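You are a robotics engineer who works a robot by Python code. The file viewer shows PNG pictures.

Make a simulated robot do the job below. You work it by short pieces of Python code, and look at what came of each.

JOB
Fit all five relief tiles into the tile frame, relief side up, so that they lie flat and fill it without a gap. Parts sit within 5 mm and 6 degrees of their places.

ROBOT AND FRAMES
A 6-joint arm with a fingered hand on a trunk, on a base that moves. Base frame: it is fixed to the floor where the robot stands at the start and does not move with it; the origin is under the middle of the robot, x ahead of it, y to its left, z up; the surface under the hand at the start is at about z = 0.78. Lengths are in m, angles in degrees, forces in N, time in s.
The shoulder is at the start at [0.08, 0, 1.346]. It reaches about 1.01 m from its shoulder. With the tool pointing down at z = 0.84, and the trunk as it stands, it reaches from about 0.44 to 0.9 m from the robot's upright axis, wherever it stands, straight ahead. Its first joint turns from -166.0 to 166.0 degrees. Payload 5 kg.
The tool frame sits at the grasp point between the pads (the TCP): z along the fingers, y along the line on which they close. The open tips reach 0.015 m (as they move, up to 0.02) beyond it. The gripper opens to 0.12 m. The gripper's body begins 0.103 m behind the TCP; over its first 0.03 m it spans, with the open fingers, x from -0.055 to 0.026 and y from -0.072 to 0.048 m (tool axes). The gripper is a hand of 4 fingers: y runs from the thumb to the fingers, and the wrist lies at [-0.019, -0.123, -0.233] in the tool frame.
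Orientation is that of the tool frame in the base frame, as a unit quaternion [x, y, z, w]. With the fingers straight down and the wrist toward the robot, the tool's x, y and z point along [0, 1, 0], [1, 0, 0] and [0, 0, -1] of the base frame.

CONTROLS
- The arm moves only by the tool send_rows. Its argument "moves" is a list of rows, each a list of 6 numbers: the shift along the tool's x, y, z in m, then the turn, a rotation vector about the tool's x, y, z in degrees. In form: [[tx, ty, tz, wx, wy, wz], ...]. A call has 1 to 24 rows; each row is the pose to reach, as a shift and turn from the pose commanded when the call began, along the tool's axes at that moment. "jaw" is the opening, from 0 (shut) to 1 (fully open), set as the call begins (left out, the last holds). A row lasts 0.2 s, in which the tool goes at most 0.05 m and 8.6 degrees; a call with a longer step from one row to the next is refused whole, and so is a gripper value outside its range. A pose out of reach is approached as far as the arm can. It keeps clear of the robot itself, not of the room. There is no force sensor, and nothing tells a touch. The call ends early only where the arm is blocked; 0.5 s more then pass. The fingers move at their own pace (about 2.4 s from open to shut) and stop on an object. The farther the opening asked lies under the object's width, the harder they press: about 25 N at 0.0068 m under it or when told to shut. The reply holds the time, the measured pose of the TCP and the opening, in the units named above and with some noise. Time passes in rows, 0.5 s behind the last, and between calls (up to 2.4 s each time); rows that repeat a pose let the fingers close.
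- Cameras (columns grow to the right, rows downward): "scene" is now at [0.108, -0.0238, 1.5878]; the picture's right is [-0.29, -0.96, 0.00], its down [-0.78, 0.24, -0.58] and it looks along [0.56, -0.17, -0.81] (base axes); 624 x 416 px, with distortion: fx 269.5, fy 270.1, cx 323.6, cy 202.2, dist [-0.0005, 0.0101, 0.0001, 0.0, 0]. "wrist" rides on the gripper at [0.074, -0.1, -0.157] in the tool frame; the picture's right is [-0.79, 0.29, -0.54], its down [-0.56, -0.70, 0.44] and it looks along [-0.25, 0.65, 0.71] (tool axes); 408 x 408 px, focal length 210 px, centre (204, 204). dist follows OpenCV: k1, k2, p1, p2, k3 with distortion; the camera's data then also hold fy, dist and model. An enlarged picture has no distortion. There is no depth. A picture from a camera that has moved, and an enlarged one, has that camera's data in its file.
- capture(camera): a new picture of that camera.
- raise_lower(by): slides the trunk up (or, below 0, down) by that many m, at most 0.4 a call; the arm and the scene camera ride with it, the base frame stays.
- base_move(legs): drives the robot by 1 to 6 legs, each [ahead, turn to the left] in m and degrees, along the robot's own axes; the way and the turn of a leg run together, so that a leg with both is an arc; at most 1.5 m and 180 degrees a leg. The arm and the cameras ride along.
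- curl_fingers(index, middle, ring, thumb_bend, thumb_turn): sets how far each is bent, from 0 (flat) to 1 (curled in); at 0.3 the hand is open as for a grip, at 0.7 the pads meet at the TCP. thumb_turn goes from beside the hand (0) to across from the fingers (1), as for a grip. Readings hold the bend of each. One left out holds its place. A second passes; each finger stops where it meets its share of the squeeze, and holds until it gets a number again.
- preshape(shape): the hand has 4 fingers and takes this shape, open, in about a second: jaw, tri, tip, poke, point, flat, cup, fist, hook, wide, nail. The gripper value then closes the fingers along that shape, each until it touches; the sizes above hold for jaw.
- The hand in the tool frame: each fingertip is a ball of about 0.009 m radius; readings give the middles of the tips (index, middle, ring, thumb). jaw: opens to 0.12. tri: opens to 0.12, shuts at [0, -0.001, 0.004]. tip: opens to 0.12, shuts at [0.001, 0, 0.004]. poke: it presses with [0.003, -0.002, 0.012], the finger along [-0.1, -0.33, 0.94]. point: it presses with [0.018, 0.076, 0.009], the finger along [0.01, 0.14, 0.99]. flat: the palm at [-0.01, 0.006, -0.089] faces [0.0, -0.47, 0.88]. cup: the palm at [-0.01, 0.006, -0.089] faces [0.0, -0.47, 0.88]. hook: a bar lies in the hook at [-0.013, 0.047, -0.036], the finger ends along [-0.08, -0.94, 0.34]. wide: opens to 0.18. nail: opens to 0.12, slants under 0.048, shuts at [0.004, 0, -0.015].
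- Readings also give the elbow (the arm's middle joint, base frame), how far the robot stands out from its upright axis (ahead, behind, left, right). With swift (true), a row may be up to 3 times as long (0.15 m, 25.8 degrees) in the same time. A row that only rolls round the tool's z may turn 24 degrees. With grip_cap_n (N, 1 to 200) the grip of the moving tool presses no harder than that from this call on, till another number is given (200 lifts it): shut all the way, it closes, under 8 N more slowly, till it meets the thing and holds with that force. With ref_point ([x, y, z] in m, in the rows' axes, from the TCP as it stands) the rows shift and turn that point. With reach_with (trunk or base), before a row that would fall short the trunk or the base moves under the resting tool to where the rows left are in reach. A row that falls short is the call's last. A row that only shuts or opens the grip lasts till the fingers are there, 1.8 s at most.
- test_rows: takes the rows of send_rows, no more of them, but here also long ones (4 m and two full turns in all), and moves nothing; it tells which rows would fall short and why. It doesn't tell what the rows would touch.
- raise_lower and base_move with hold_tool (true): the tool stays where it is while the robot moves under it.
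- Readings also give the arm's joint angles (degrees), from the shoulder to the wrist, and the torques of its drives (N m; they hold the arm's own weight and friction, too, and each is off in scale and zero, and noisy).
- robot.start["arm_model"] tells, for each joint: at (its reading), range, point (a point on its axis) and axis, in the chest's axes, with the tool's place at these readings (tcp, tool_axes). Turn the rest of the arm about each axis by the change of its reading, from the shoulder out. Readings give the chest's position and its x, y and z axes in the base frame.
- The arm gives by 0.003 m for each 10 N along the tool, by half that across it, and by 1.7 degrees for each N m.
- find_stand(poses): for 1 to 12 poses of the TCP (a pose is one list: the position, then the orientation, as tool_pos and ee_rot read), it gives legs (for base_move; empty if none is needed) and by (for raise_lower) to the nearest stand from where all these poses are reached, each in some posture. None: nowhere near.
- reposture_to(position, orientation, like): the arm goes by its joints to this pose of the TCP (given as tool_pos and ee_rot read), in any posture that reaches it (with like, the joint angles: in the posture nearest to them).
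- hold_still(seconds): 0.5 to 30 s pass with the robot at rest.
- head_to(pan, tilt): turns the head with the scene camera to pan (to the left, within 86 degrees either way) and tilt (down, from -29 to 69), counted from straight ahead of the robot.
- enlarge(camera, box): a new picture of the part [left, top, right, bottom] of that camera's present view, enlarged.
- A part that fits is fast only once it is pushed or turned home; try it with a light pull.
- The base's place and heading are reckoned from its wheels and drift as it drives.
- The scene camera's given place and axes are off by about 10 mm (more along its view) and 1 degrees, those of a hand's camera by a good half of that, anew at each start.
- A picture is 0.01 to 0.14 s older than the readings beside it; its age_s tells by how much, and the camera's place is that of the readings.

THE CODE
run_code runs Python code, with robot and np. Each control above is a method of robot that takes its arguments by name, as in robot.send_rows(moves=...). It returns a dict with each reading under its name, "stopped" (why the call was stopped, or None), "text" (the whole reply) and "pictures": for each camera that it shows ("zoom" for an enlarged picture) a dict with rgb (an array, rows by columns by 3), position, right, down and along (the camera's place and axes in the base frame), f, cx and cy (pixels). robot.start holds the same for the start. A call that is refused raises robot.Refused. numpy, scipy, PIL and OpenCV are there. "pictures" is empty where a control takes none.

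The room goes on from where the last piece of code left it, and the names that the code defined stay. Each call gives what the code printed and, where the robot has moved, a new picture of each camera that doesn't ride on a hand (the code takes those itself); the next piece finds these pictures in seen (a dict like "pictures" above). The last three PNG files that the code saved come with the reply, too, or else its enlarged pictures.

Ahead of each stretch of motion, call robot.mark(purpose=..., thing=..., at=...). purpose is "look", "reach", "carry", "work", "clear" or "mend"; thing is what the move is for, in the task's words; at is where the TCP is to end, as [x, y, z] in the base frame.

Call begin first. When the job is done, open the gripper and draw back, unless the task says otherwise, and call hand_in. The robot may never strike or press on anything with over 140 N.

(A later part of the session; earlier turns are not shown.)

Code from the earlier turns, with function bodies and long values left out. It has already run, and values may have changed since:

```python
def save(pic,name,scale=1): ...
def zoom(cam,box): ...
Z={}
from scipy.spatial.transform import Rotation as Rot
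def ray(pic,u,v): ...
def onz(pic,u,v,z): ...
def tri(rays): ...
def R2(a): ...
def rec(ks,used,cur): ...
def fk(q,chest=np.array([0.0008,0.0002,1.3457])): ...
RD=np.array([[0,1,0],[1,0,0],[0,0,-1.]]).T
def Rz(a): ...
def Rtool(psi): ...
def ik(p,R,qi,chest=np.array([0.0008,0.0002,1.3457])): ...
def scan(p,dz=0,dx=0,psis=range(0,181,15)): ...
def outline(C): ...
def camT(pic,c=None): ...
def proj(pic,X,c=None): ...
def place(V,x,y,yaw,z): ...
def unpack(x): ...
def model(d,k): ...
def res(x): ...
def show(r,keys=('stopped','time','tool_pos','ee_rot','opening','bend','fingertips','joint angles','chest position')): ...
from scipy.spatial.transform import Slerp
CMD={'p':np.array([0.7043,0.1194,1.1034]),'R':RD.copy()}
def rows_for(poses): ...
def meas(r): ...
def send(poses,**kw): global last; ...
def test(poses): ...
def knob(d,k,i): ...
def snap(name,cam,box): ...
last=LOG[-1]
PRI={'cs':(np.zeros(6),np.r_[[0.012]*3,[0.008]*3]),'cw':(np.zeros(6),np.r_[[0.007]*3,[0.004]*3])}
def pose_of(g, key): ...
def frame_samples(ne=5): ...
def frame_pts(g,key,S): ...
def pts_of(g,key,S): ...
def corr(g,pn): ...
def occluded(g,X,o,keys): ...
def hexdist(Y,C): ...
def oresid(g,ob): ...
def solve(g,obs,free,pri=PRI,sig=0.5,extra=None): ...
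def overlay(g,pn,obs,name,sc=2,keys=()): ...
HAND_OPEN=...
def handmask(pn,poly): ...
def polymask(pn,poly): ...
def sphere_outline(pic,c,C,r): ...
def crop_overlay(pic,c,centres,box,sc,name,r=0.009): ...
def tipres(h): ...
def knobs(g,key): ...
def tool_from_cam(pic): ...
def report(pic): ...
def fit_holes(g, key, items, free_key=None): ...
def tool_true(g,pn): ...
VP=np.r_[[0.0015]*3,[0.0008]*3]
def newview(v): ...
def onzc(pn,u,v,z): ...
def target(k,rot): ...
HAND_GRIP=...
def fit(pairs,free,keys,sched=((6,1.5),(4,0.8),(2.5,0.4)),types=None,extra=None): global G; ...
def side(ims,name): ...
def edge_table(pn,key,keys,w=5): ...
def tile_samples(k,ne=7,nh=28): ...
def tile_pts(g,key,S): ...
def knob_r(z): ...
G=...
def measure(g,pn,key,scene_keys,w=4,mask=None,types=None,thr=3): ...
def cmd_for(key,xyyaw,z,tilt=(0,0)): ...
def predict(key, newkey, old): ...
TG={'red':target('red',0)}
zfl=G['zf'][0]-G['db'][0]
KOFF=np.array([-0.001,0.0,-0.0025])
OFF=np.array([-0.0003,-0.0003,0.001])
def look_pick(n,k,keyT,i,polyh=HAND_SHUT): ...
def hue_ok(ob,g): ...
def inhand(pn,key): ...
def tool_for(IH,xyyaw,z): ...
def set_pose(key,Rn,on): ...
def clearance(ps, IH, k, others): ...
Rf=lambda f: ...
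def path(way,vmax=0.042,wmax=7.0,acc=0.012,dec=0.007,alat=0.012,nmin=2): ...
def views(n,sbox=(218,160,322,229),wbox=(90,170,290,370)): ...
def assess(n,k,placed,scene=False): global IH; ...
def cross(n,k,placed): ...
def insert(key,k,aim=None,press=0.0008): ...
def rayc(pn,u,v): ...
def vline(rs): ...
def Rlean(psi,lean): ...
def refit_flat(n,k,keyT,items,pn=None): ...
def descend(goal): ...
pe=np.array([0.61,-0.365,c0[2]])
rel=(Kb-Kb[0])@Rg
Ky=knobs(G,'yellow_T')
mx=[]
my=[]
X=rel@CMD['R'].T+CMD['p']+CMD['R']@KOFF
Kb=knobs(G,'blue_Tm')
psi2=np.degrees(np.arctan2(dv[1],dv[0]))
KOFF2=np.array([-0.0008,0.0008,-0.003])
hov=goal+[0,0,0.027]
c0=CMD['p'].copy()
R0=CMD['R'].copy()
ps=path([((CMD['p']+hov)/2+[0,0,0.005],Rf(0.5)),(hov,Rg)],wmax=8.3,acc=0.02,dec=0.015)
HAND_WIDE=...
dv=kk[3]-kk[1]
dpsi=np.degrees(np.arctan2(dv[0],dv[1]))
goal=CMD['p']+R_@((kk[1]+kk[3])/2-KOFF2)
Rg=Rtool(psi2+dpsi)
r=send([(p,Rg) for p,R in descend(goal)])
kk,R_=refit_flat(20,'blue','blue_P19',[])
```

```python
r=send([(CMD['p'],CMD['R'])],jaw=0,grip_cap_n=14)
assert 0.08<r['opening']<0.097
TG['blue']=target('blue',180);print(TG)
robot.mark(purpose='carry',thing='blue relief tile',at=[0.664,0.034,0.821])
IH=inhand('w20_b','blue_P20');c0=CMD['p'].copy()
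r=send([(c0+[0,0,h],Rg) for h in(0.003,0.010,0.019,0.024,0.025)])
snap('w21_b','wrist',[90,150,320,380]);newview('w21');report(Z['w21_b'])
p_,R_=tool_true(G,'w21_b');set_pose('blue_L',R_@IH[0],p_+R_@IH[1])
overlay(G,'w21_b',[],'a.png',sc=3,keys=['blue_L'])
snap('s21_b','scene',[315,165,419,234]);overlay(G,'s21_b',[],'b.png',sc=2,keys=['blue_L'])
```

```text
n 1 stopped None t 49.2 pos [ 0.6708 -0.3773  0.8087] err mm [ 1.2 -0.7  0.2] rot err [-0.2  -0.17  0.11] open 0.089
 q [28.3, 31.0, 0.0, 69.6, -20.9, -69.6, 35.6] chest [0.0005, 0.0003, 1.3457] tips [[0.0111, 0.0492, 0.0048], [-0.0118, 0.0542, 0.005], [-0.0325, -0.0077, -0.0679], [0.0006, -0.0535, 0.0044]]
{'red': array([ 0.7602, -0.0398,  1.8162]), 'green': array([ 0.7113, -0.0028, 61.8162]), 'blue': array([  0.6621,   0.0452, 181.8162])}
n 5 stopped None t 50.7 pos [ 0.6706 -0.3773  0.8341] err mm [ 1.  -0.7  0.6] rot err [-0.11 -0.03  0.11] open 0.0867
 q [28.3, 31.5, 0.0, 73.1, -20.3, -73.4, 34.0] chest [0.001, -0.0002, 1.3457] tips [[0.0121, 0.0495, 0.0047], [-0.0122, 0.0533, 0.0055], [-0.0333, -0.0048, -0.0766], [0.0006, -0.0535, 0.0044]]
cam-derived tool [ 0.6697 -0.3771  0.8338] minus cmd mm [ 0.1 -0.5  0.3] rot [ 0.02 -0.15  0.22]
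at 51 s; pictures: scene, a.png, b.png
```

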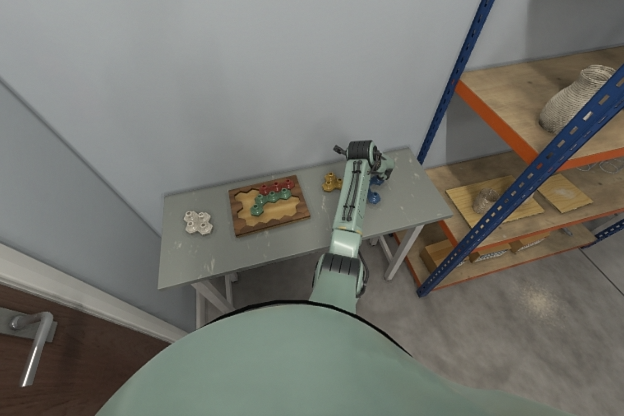

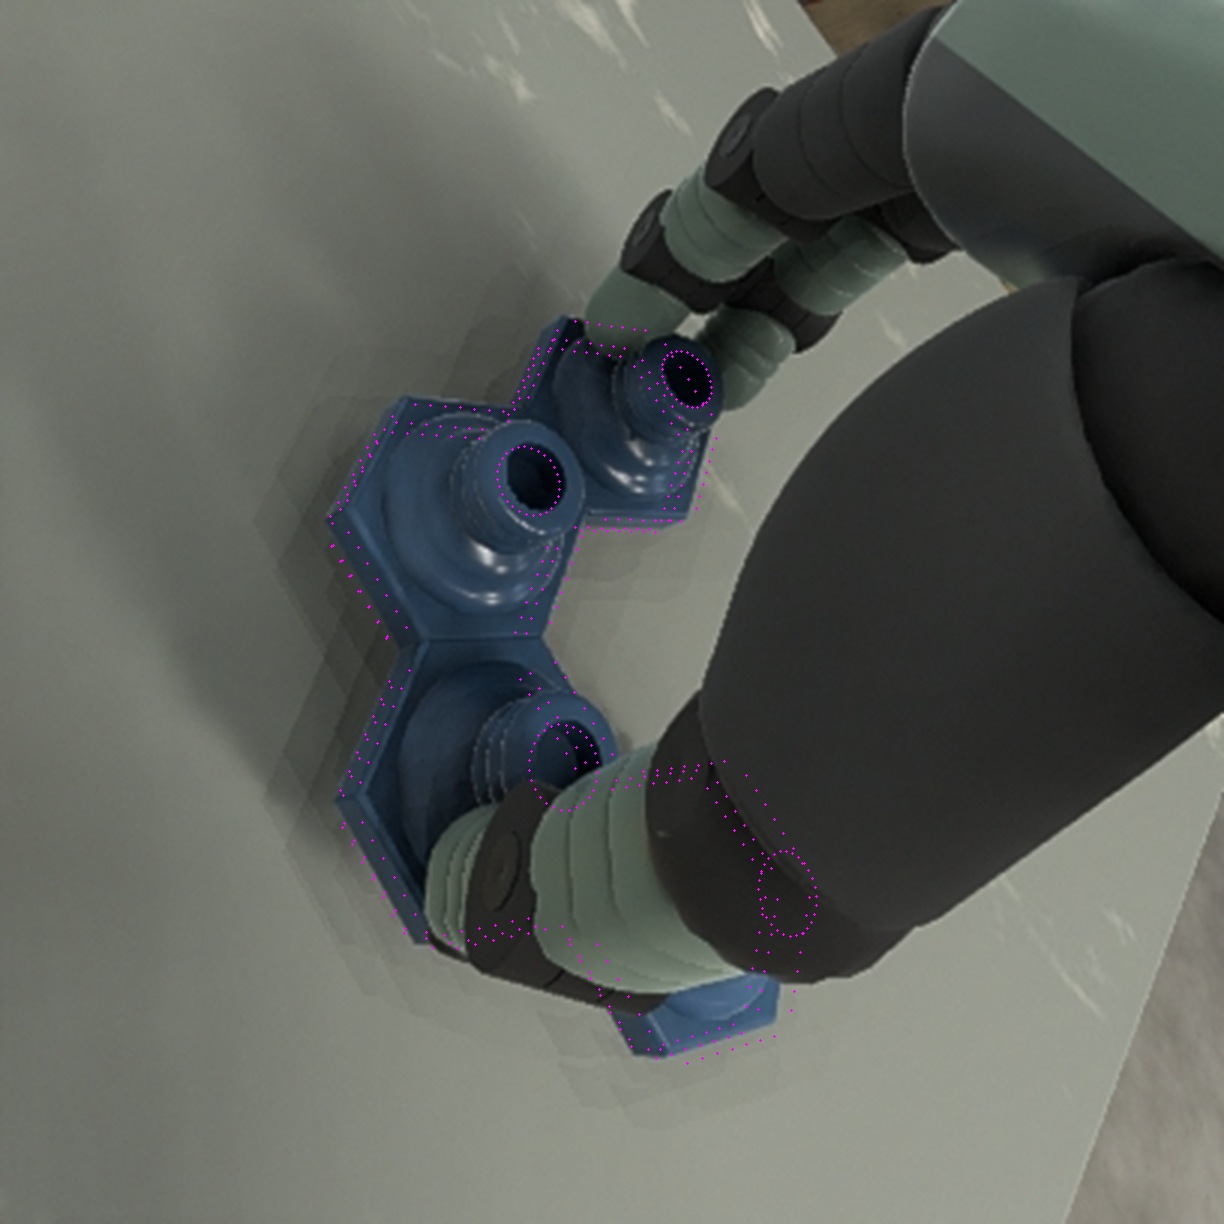

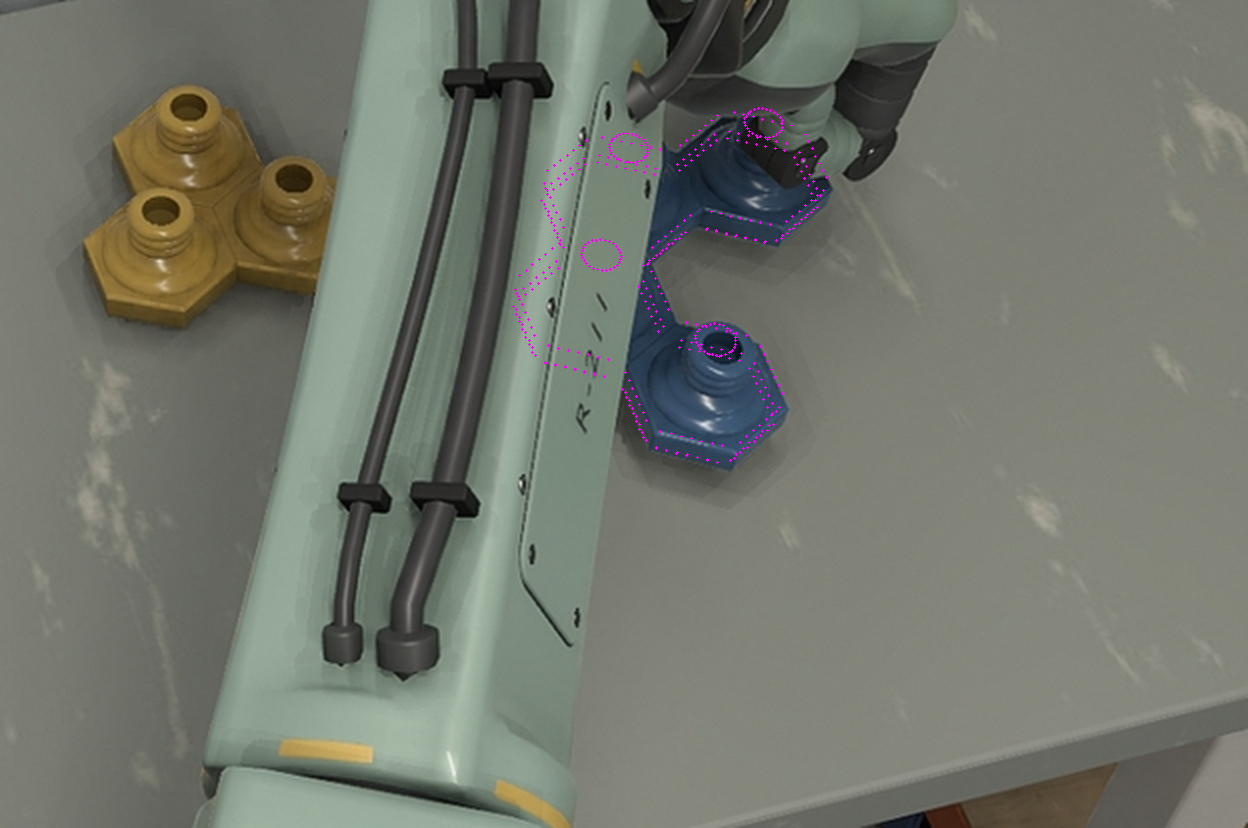

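```python
HAND_WGRIP=np.array([(578,315),(615,255),(660,185),(765,80),(940,-5),(1700,0),(1700,1100),(1224,720),(920,935),(810,990),(650,1022),(460,968),(420,940),(420,870),(480,800),(530,778),(560,790),(645,738),(695,685),(735,540),(785,420),(730,415),(722,365),(690,332),(640,358),(595,350)])/5.322+[90,150]
handmask('w21_b',HAND_WGRIP)
ob=fit([('w21_b','blue_L')],['blue_L'],['blue_L'],sched=((4,1),(4,0.8),(2.5,0.4)))
overlay(G,'w21_b',ob,'a.png',sc=2)
IH=inhand('w21_b','blue_L')
pe,Re=tool_for(IH,TG['blue'],G['zf'][0]+0.008);pe=pe-OFF*[0,1,1];print(pe,Rot.from_matrix(Re@RD.T).as_euler('zyx',degrees=True))
c0=CMD['p'].copy();sl=Slerp([0,1],Rot.from_matrix([CMD['R'],Re]))
ps=path([(c0*0.93+pe*0.07+[-0.004,0,0.026],Rf(0.07)),(c0*0.55+pe*0.45+[-0.012,0,0.042],Rf(0.48)),(c0*0.12+pe*0.88+[-0.005,0,0.04],Rf(0.93)),(pe+[-0.001,-0.003,0.024],Re),(pe,Re)],vmax=0.04,wmax=8.2,acc=0.014,dec=0.008)
cl=clearance(ps,IH,'blue',['yellow_T','green_F','red_F']);print(len(ps),[c[0] for c in cl]);assert len(ps)<=24 and min(c[0] for c in cl)>4
t_=test(ps);assert 'every row' in t_['text']
robot.mark(purpose='carry',thing='blue relief tile',at=(pe-[0,0,0.0176]).tolist())
r=send(ps)
def views(n,poly,sbox=(218,160,322,229),wbox=(100,170,300,370)):
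    snap(f'w{n}_b','wrist',wbox);snap(f'w{n}_all','wrist',[0,100,308,408]);snap(f's{n}_frame','scene',sbox)
    for pn in[f'w{n}_b',f'w{n}_all']: handmask(pn,poly)
    newview(f'w{n}');newview(f's{n}');PRI[f'v_s{n}']=(np.zeros(6),VP/4);report(Z[f'w{n}_b'])
def assess(n,k,placed):
    global IH
    key=f'{k}_H{n}';p_,R_=tool_true(G,f'w{n}_b');set_pose(key,R_@IH[0],p_+R_@IH[1])
    keys=['frame',key]+placed
    ob1=fit([(f'w{n}_all','frame'),(f'w{n}_b','frame')],[f'v_w{n}'],keys)
    p_,R_=tool_true(G,f'w{n}_b');set_pose(key,R_@IH[0],p_+R_@IH[1])
    ob=fit([(f'w{n}_b',key)],[key],keys,sched=((5,1.5),(4,0.8),(2.5,0.4)))
    IH=inhand(f'w{n}_b',key)
    print('error to target mm/deg',((G[key][:2]-TG[k][:2])*1000).round(2),round((G[key][2]-TG[k][2]+180)%360-180,2),'above floor mm',round((G[key][3]-zfl)*1000,2),'tilt',G[key][4:].round(2))
    overlay(G,f'w{n}_b',ob+ob1,'a.png',sc=3)
    obs=[hue_ok(measure(G,f's{n}_frame',kx,keys,w=3),G) for kx in[key]+placed]
    overlay(G,f's{n}_frame',obs,'b.png',sc=2)
    return key
views(22,HAND_WGRIP);key=assess(22,'blue',['red_F','green_F']);cross(22,'blue',['red_F','green_F'])
```

```text
w21_b blue_L 149 0.21 0.95
blue_L [0.6605, -0.3727, 57.7838, 0.8047, 1.8623, -2.3389] +- [0.0, 0.0001, 0.0599, 0.0001, 0.0925, 0.0888]
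[0.6592 0.0561 0.8384] [62.029  -2.7491 -0.7869]
22 [26, 40, 48, 53, 57, 33, 35, 36, 66, 47, 46, 46, 25, 25, 25, 25, 24, 19, 34, 22, 11, 7]
every row is in reach
fingertips at the last pose, as now bent (base frame): [[0.672, 0.105, 0.834], [0.695, 0.097, 0.835], [0.682, 0.037, 0.917], [0.634, 0.008, 0.834]]
n 22 stopped None t 55.4 pos [0.6595 0.0548 0.8386] err mm [ 0.3 -1.3  0.2] rot err [0.12 0.08 0.05] open 0.0861
 q [6.5, 23.7, 0.0, 86.7, 33.8, -92.0, -62.6] chest [0.0011, 0.0001, 1.3457] tips [[0.0121, 0.0495, 0.0047], [-0.0124, 0.0528, 0.0048], [-0.0333, -0.0048, -0.0766], [0.0006, -0.0535, 0.0044]]
cam-derived tool [0.6588 0.0535 0.8386] minus cmd mm [-0.3 -2.6  0.1] rot [0.02 0.21 0.13]
   w22_all frame 72 0.38 0.79
   w22_b frame 58 0.35 0.72
v_w22 [0.0027, -0.001, 0.0009, 0.0, -0.0014, -0.0001] +- [0.0012, 0.001, 0.0006, 0.0002, 0.0003, 0.0002]
   w22_b blue_H22 137 0.14 0.93
blue_H22 [0.6604, 0.045, -177.4661, 0.8104, 0.7607, 1.5342] +- [0.0001, 0.0, 0.0548, 0.0001, 0.0752, 0.1037]
error to target mm/deg [-1.75 -0.23] 0.72 above floor mm 17.45 tilt [0.76 1.53]
   s22_frame frame 57 0.17 0.82
v_s22 [0.0005, -0.0002, 0.0001, -0.0001, -0.0002, 0.0001] +- [0.0002, 0.0002, 0.0004, 0.0002, 0.0002, 0.0002]
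   w22_b blue_X 137 0.44 0.86
   s22_frame blue_X 139 0.25 0.91
blue_X [0.6606, 0.0451, -177.6867, 0.8104, 0.4022, 1.5031] +- [0.0001, 0.0, 0.0512, 0.0001, 0.075, 0.0926]
diff [ 0.189   0.1    -0.2207 -0.0138 -0.3585 -0.0312]
at 55 s; pictures: scene, a.png, b.png
```

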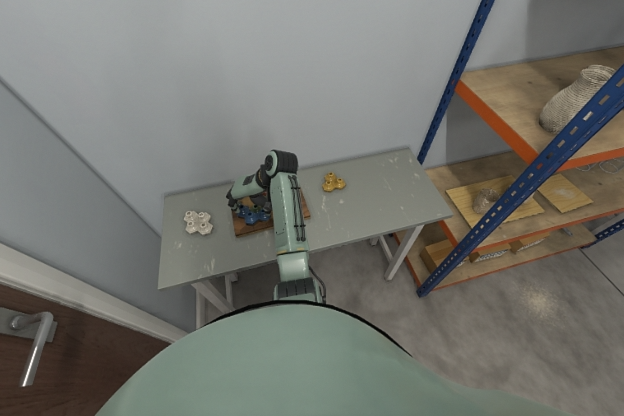

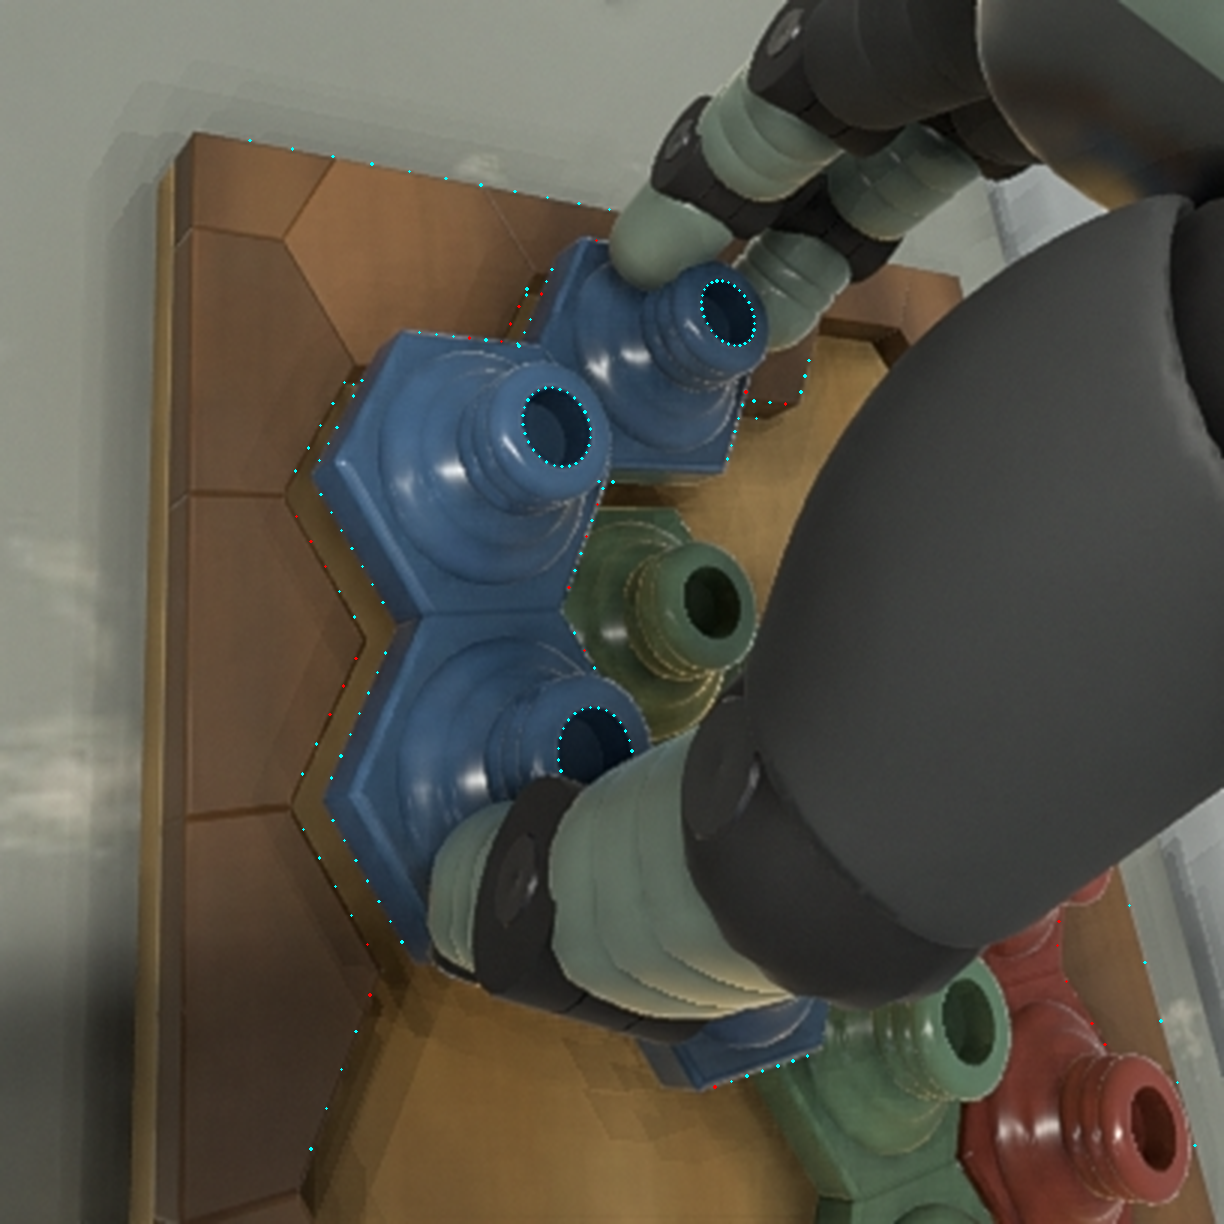

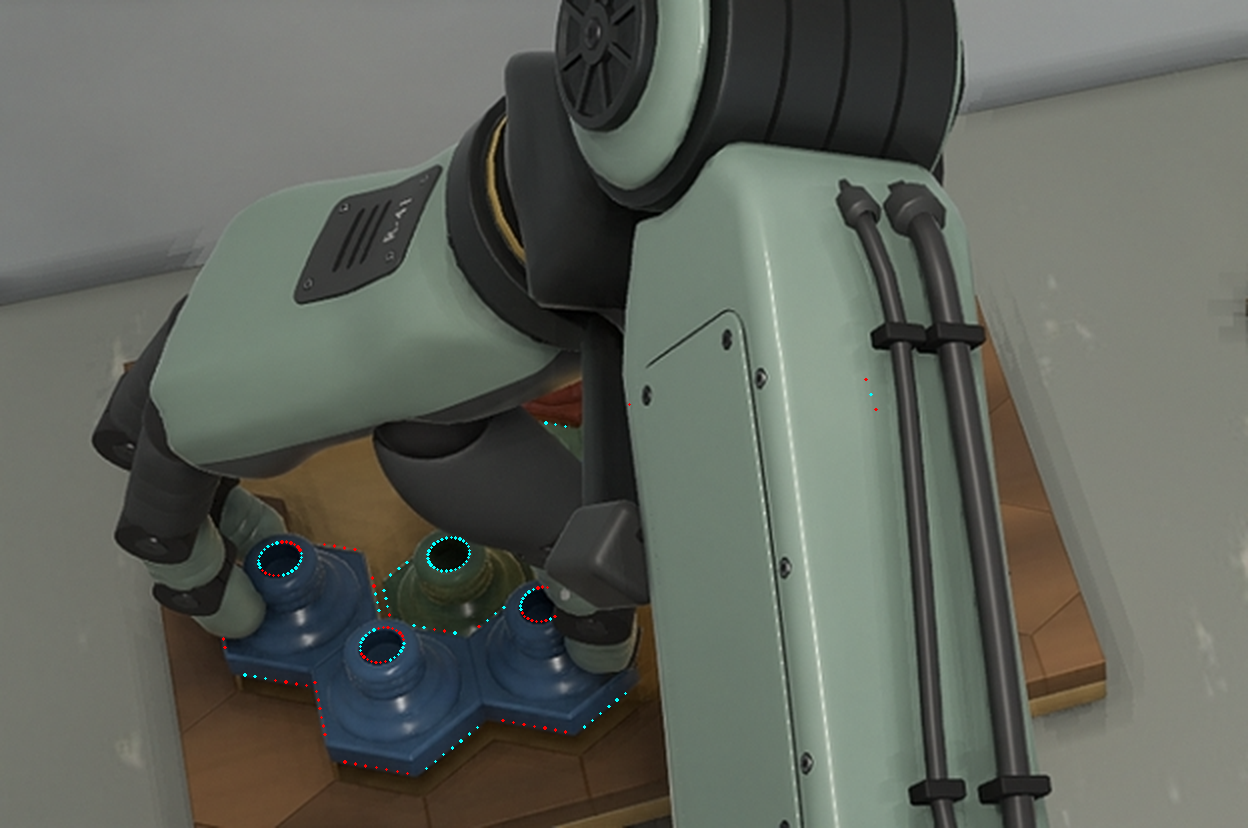

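```python
def joint(n,k,placed,sched=((4,0.8),(3,0.5),(2.5,0.4))):
    global IH
    key=f'{k}_H{n}';G[f'v_s{n}']=np.zeros(6);keys=['frame',key]+placed
    pairs=[(f'w{n}_all','frame'),(f'w{n}_b','frame'),(f'w{n}_b',key),(f's{n}_frame',key)]+[(f'w{n}_{s_}',q_) for q_ in placed for s_ in('all','b')]
    ob=fit(pairs,[f'v_w{n}',key],keys,sched=sched)
    IH=inhand(f'w{n}_b',key)
    print('error to target mm/deg',((G[key][:2]-TG[k][:2])*1000).round(2),round((G[key][2]-TG[k][2]+180)%360-180,2),'above floor mm',round((G[key][3]-zfl)*1000,2),'tilt',G[key][4:].round(2))
    overlay(G,f'w{n}_b',ob,'a.png',sc=3);overlay(G,f's{n}_frame',ob,'b.png',sc=2)
    return key
key=joint(22,'blue',['red_F','green_F'])
```

```text
w22_all frame 69 0.33 0.77
   w22_b frame 58 0.27 0.72
   w22_b blue_H22 136 0.16 0.94
   s22_frame blue_H22 139 0.11 0.94
   w22_all red_F 48 0.33 0.83
   w22_b red_F 35 0.18 0.89
   w22_all green_F 109 0.24 0.99
   w22_b green_F 73 0.14 1.0
v_w22 [0.0014, 0.0014, 0.0005, -0.001, -0.0019, 0.0006] +- [0.0006, 0.0007, 0.0003, 0.0002, 0.0001, 0.0001]
blue_H22 [0.6603, 0.0454, -177.5448, 0.8098, 0.7015, 1.3708] +- [0.0001, 0.0, 0.0466, 0.0001, 0.0688, 0.0832]
error to target mm/deg [-1.78  0.22] 0.64 above floor mm 16.82 tilt [0.7  1.37]
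at 55 s; pictures: a.png, b.png
```

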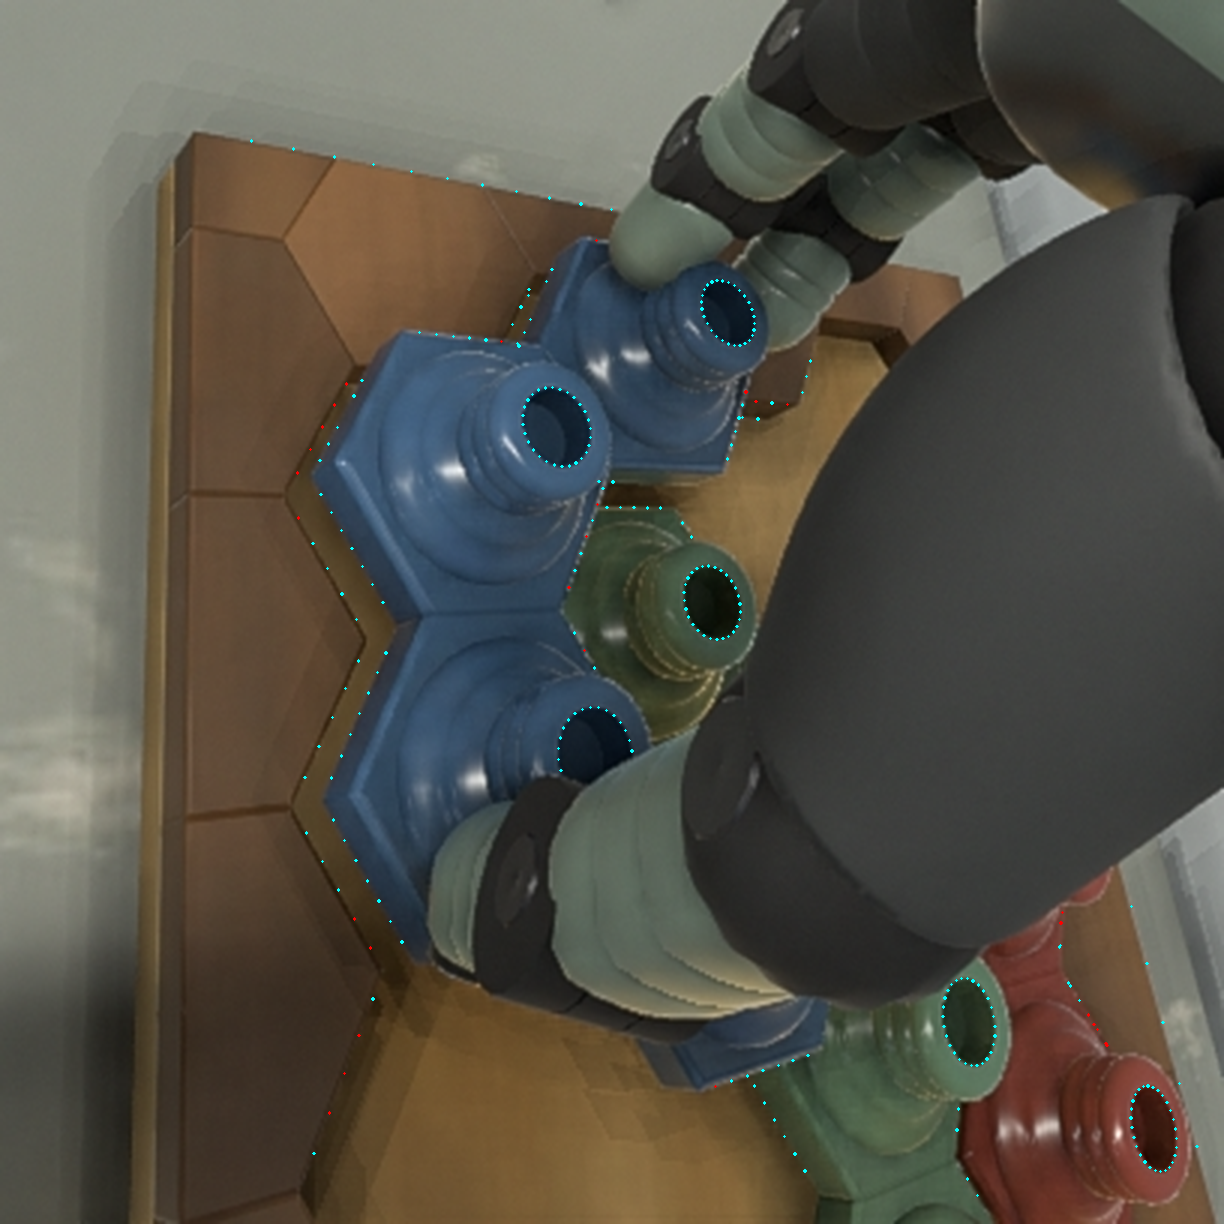

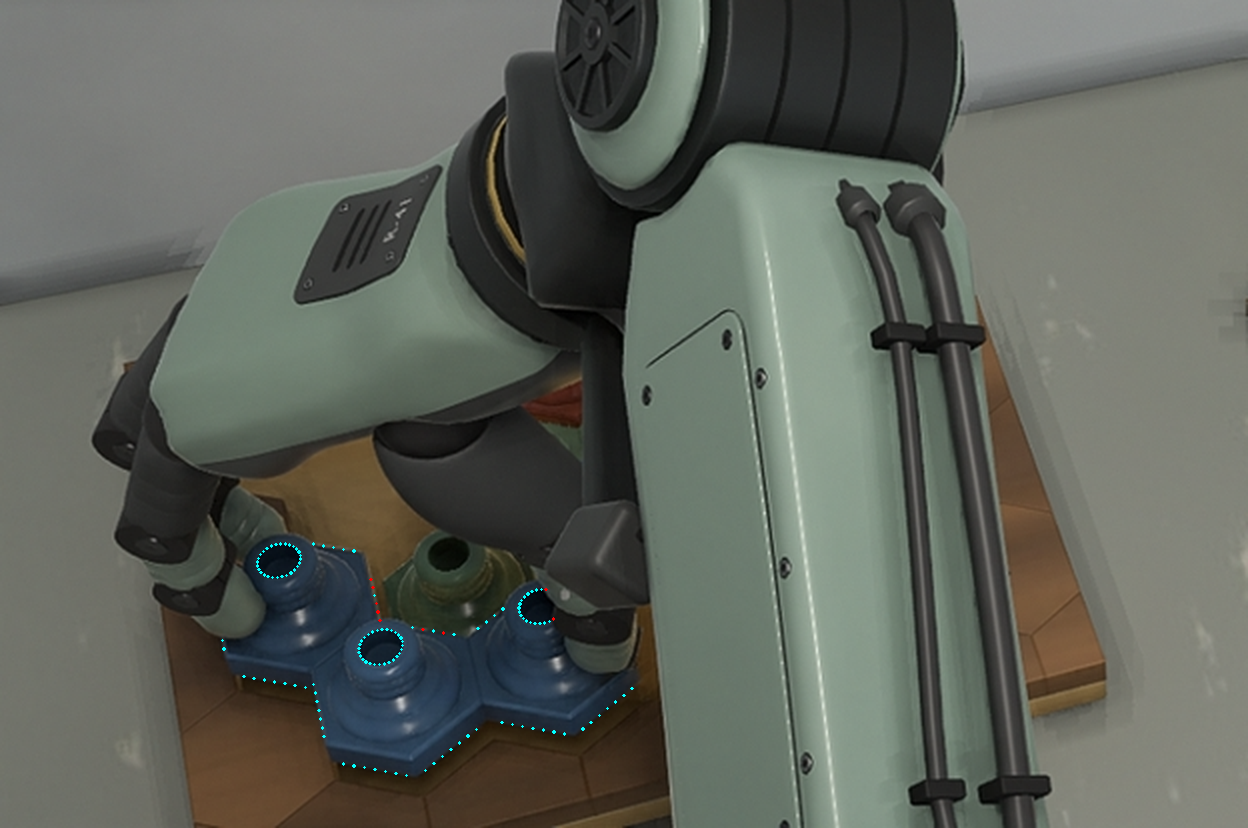

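```python
aim=TG['blue']+[-0.0004,0,0]
ps=insert(key,'blue',aim)
robot.mark(purpose='carry',thing='blue relief tile',at=ps[-1][0].tolist())
tq=last['joint torques'];r=send(ps);print(tq,r['joint torques'])
views(23,HAND_WGRIP);key=assess(23,'blue',['red_F','green_F']);key=joint(23,'blue',['red_F','green_F'])
```

```text
n 7 stopped None t 56.9 pos [0.6596 0.0554 0.8217] err mm [-0.4 -0.8  1.1] rot err [0.04 0.11 0.09] open 0.0861
 q [6.1, 22.5, 0.0, 86.0, 32.8, -88.8, -64.0] chest [0.0009, 0.0001, 1.3457] tips [[0.0121, 0.0495, 0.0047], [-0.0116, 0.053, 0.0049], [-0.0333, -0.0048, -0.0766], [0.0006, -0.0543, 0.0041]]
[-1.51, 22.22, 0.39, 9.57, 1.39, 0.71, 0.03] [-0.04, 21.11, 0.91, 8.45, 1.32, 0.57, 0.08]
cam-derived tool [0.6597 0.0541 0.8221] minus cmd mm [-0.3 -2.1  1.5] rot [-0.07  0.22  0.24]
   w23_all frame 75 0.17 0.81
   w23_b frame 57 0.22 0.81
v_w23 [0.0003, -0.0008, 0.0001, 0.0001, -0.0014, 0.0] +- [0.0011, 0.001, 0.0006, 0.0002, 0.0002, 0.0002]
   w23_b blue_H23 102 0.17 0.9
blue_H23 [0.6611, 0.0448, -178.5627, 0.7938, -0.0452, 0.6526] +- [0.0002, 0.0001, 0.0702, 0.0002, 0.0951, 0.1346]
error to target mm/deg [-1.06 -0.44] -0.38 above floor mm 0.82 tilt [-0.05  0.65]
   w23_all frame 74 0.23 0.8
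   w23_b frame 59 0.39 0.8
   w23_b blue_H23 103 0.17 0.92
   s23_frame blue_H23 96 0.11 0.97
   w23_all red_F 48 0.31 0.85
   w23_b red_F 24 0.24 0.83
   w23_all green_F 91 0.22 0.95
   w23_b green_F 59 0.19 0.83
v_w23 [0.0008, 0.0009, 0.0009, -0.0005, -0.0012, 0.0006] +- [0.0008, 0.0008, 0.0003, 0.0002, 0.0002, 0.0001]
blue_H23 [0.661, 0.0449, -178.6138, 0.7933, -0.0204, 0.6434] +- [0.0001, 0.0, 0.0552, 0.0001, 0.0727, 0.1023]
error to target mm/deg [-1.09 -0.3 ] -0.43 above floor mm 0.36 tilt [-0.02  0.64]
at 57 s; pictures: scene, a.png, b.png
```

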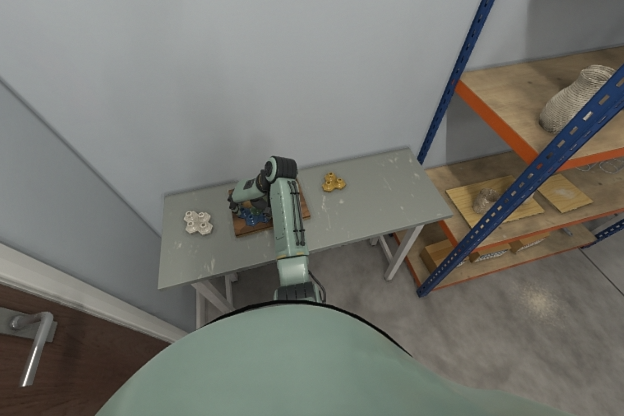

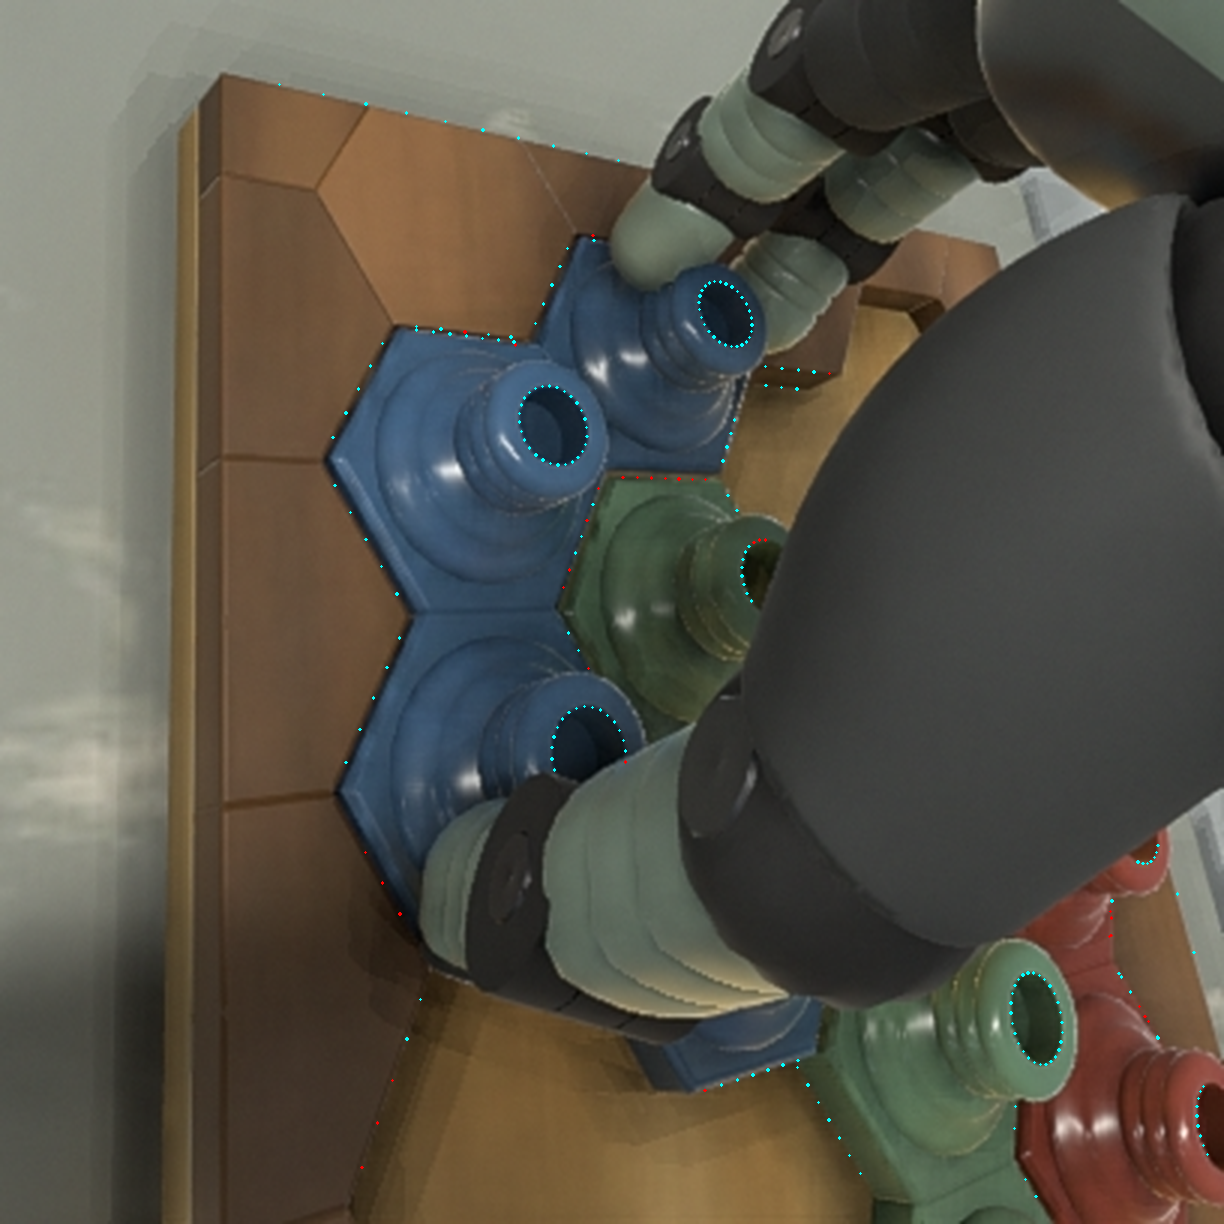

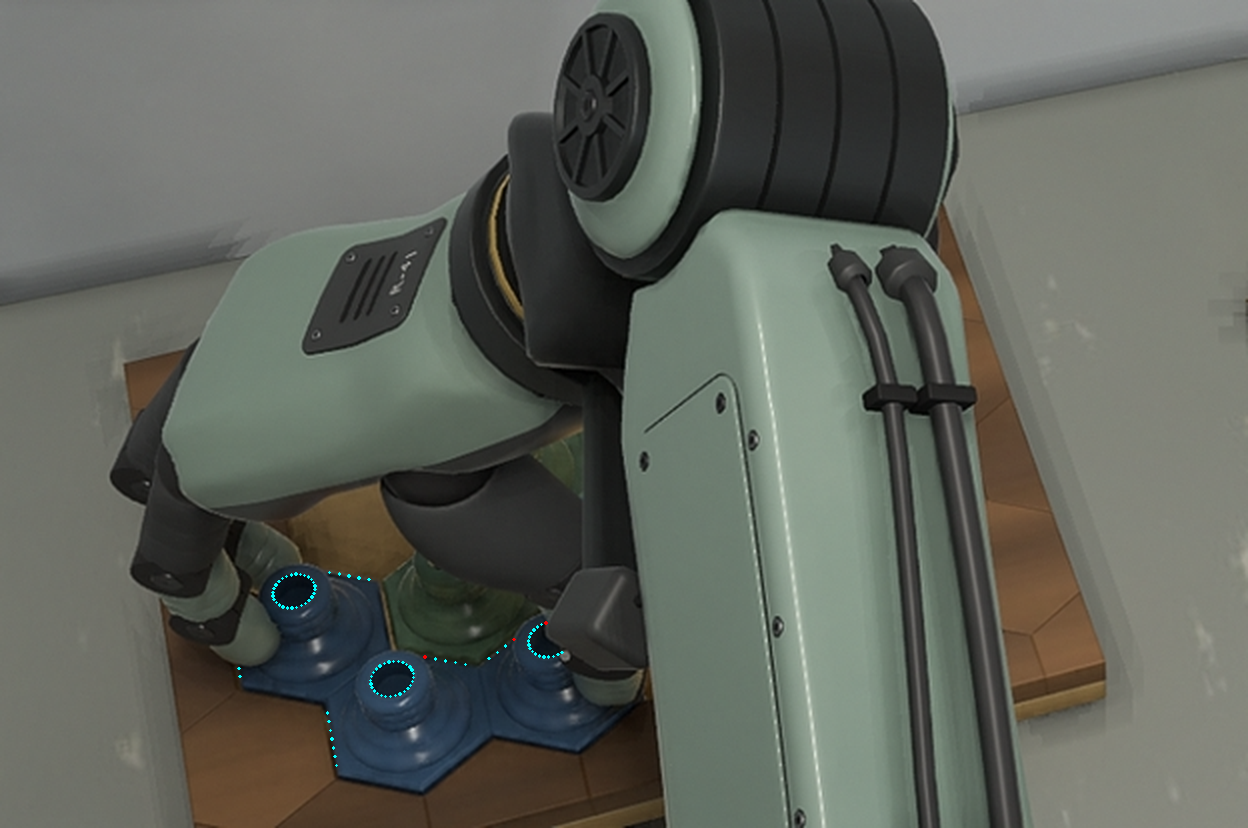

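```python
robot.mark(purpose='clear',thing='blue relief tile',at=(CMD['p']+[0,0,0.04]).tolist())
r=send([(CMD['p'],CMD['R'])],jaw=0.87)
Kw=knobs(G,'white_T');dv=Kw[0]-Kw[3];psi2=np.degrees(np.arctan2(dv[1],dv[0]));Rg=Rtool(psi2);print(Kw,psi2)
goal=(Kw[0]+Kw[3])/2-Rg@KOFF2-OFF*[0,1,1]+[0,0.0007,0];hov=goal+[0,0,0.027]
c0=CMD['p'].copy();sl=Slerp([0,1],Rot.from_matrix([CMD['R'],Rg]))
ps=path([(c0+[0,0,0.028],CMD['R']),(c0*0.7+hov*0.3+[0,0,0.037],Rf(0.35)),(c0*0.1+hov*0.9+[0,0,0.014],Rf(0.95)),(hov,Rg)],vmax=0.042)
print(np.array([p for p,R in ps]));t_=test(ps);assert 'every row' in t_['text']
robot.mark(purpose='reach',thing='white relief tile',at=goal.tolist())
r=send(ps)
snap('w24_b','wrist',[90,150,320,380]);handmask('w24_b',HAND_WIDE);newview('w24');report(Z['w24_b'])
overlay(G,'w24_b',[],'a.png',sc=3,keys=['white_T'])
snap('s24_frame','scene',[218,170,322,239]);save(Z['s24_frame'],'b.png',2)
```

```text
n 1 stopped None t 58.4 pos [0.6595 0.0559 0.8207] err mm [-0.5 -0.3  0.1] rot err [0.04 0.11 0.09] open 0.1056
 q [6.1, 22.4, 0.0, 85.8, 32.7, -88.7, -64.1] chest [0.0008, 0.0001, 1.3457] tips [[0.0113, 0.0611, 0.0057], [-0.0107, 0.0629, 0.0049], [-0.0329, -0.0091, -0.0657], [0.0, -0.0619, 0.0041]]
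[[0.7218 0.2693 0.8123]
 [0.7048 0.2287 0.8123]
 [0.6781 0.2637 0.8123]
 [0.6611 0.2231 0.8123]] 37.27707114532022
[[0.66   0.0562 0.8259]
 [0.66   0.0562 0.8395]
 [0.66   0.0562 0.8489]
 [0.6608 0.061  0.8534]
 [0.6636 0.0789 0.8586]
 [0.6682 0.1076 0.8619]
 [0.674  0.1445 0.861 ]
 [0.6792 0.1772 0.8577]
 [0.6834 0.2038 0.8534]
 [0.6867 0.2242 0.8489]
 [0.6888 0.2378 0.8429]
 [0.6899 0.2449 0.8372]
 [0.6903 0.2473 0.8353]]
every row is in reach
fingertips at the last pose, as now bent (base frame): [[0.732, 0.293, 0.831], [0.746, 0.276, 0.831], [0.703, 0.215, 0.902], [0.641, 0.209, 0.832]]
n 13 stopped None t 61.5 pos [0.6894 0.2485 0.8368] err mm [-0.9  1.2  1.5] rot err [ 0.05 -0.15  0.26] open 0.1055
 q [-16.6, 25.8, 0.0, 82.8, 13.0, -73.8, -20.6] chest [0.0007, 0.0002, 1.3457] tips [[0.0113, 0.0611, 0.0057], [-0.0107, 0.0629, 0.0049], [-0.0321, -0.0093, -0.0658], [0.0, -0.0619, 0.0041]]
cam-derived tool [0.6886 0.2456 0.8355] minus cmd mm [-1.8 -1.8  0.1] rot [ 0.18 -0.08  0.26]
at 62 s; pictures: scene, a.png, b.png
```

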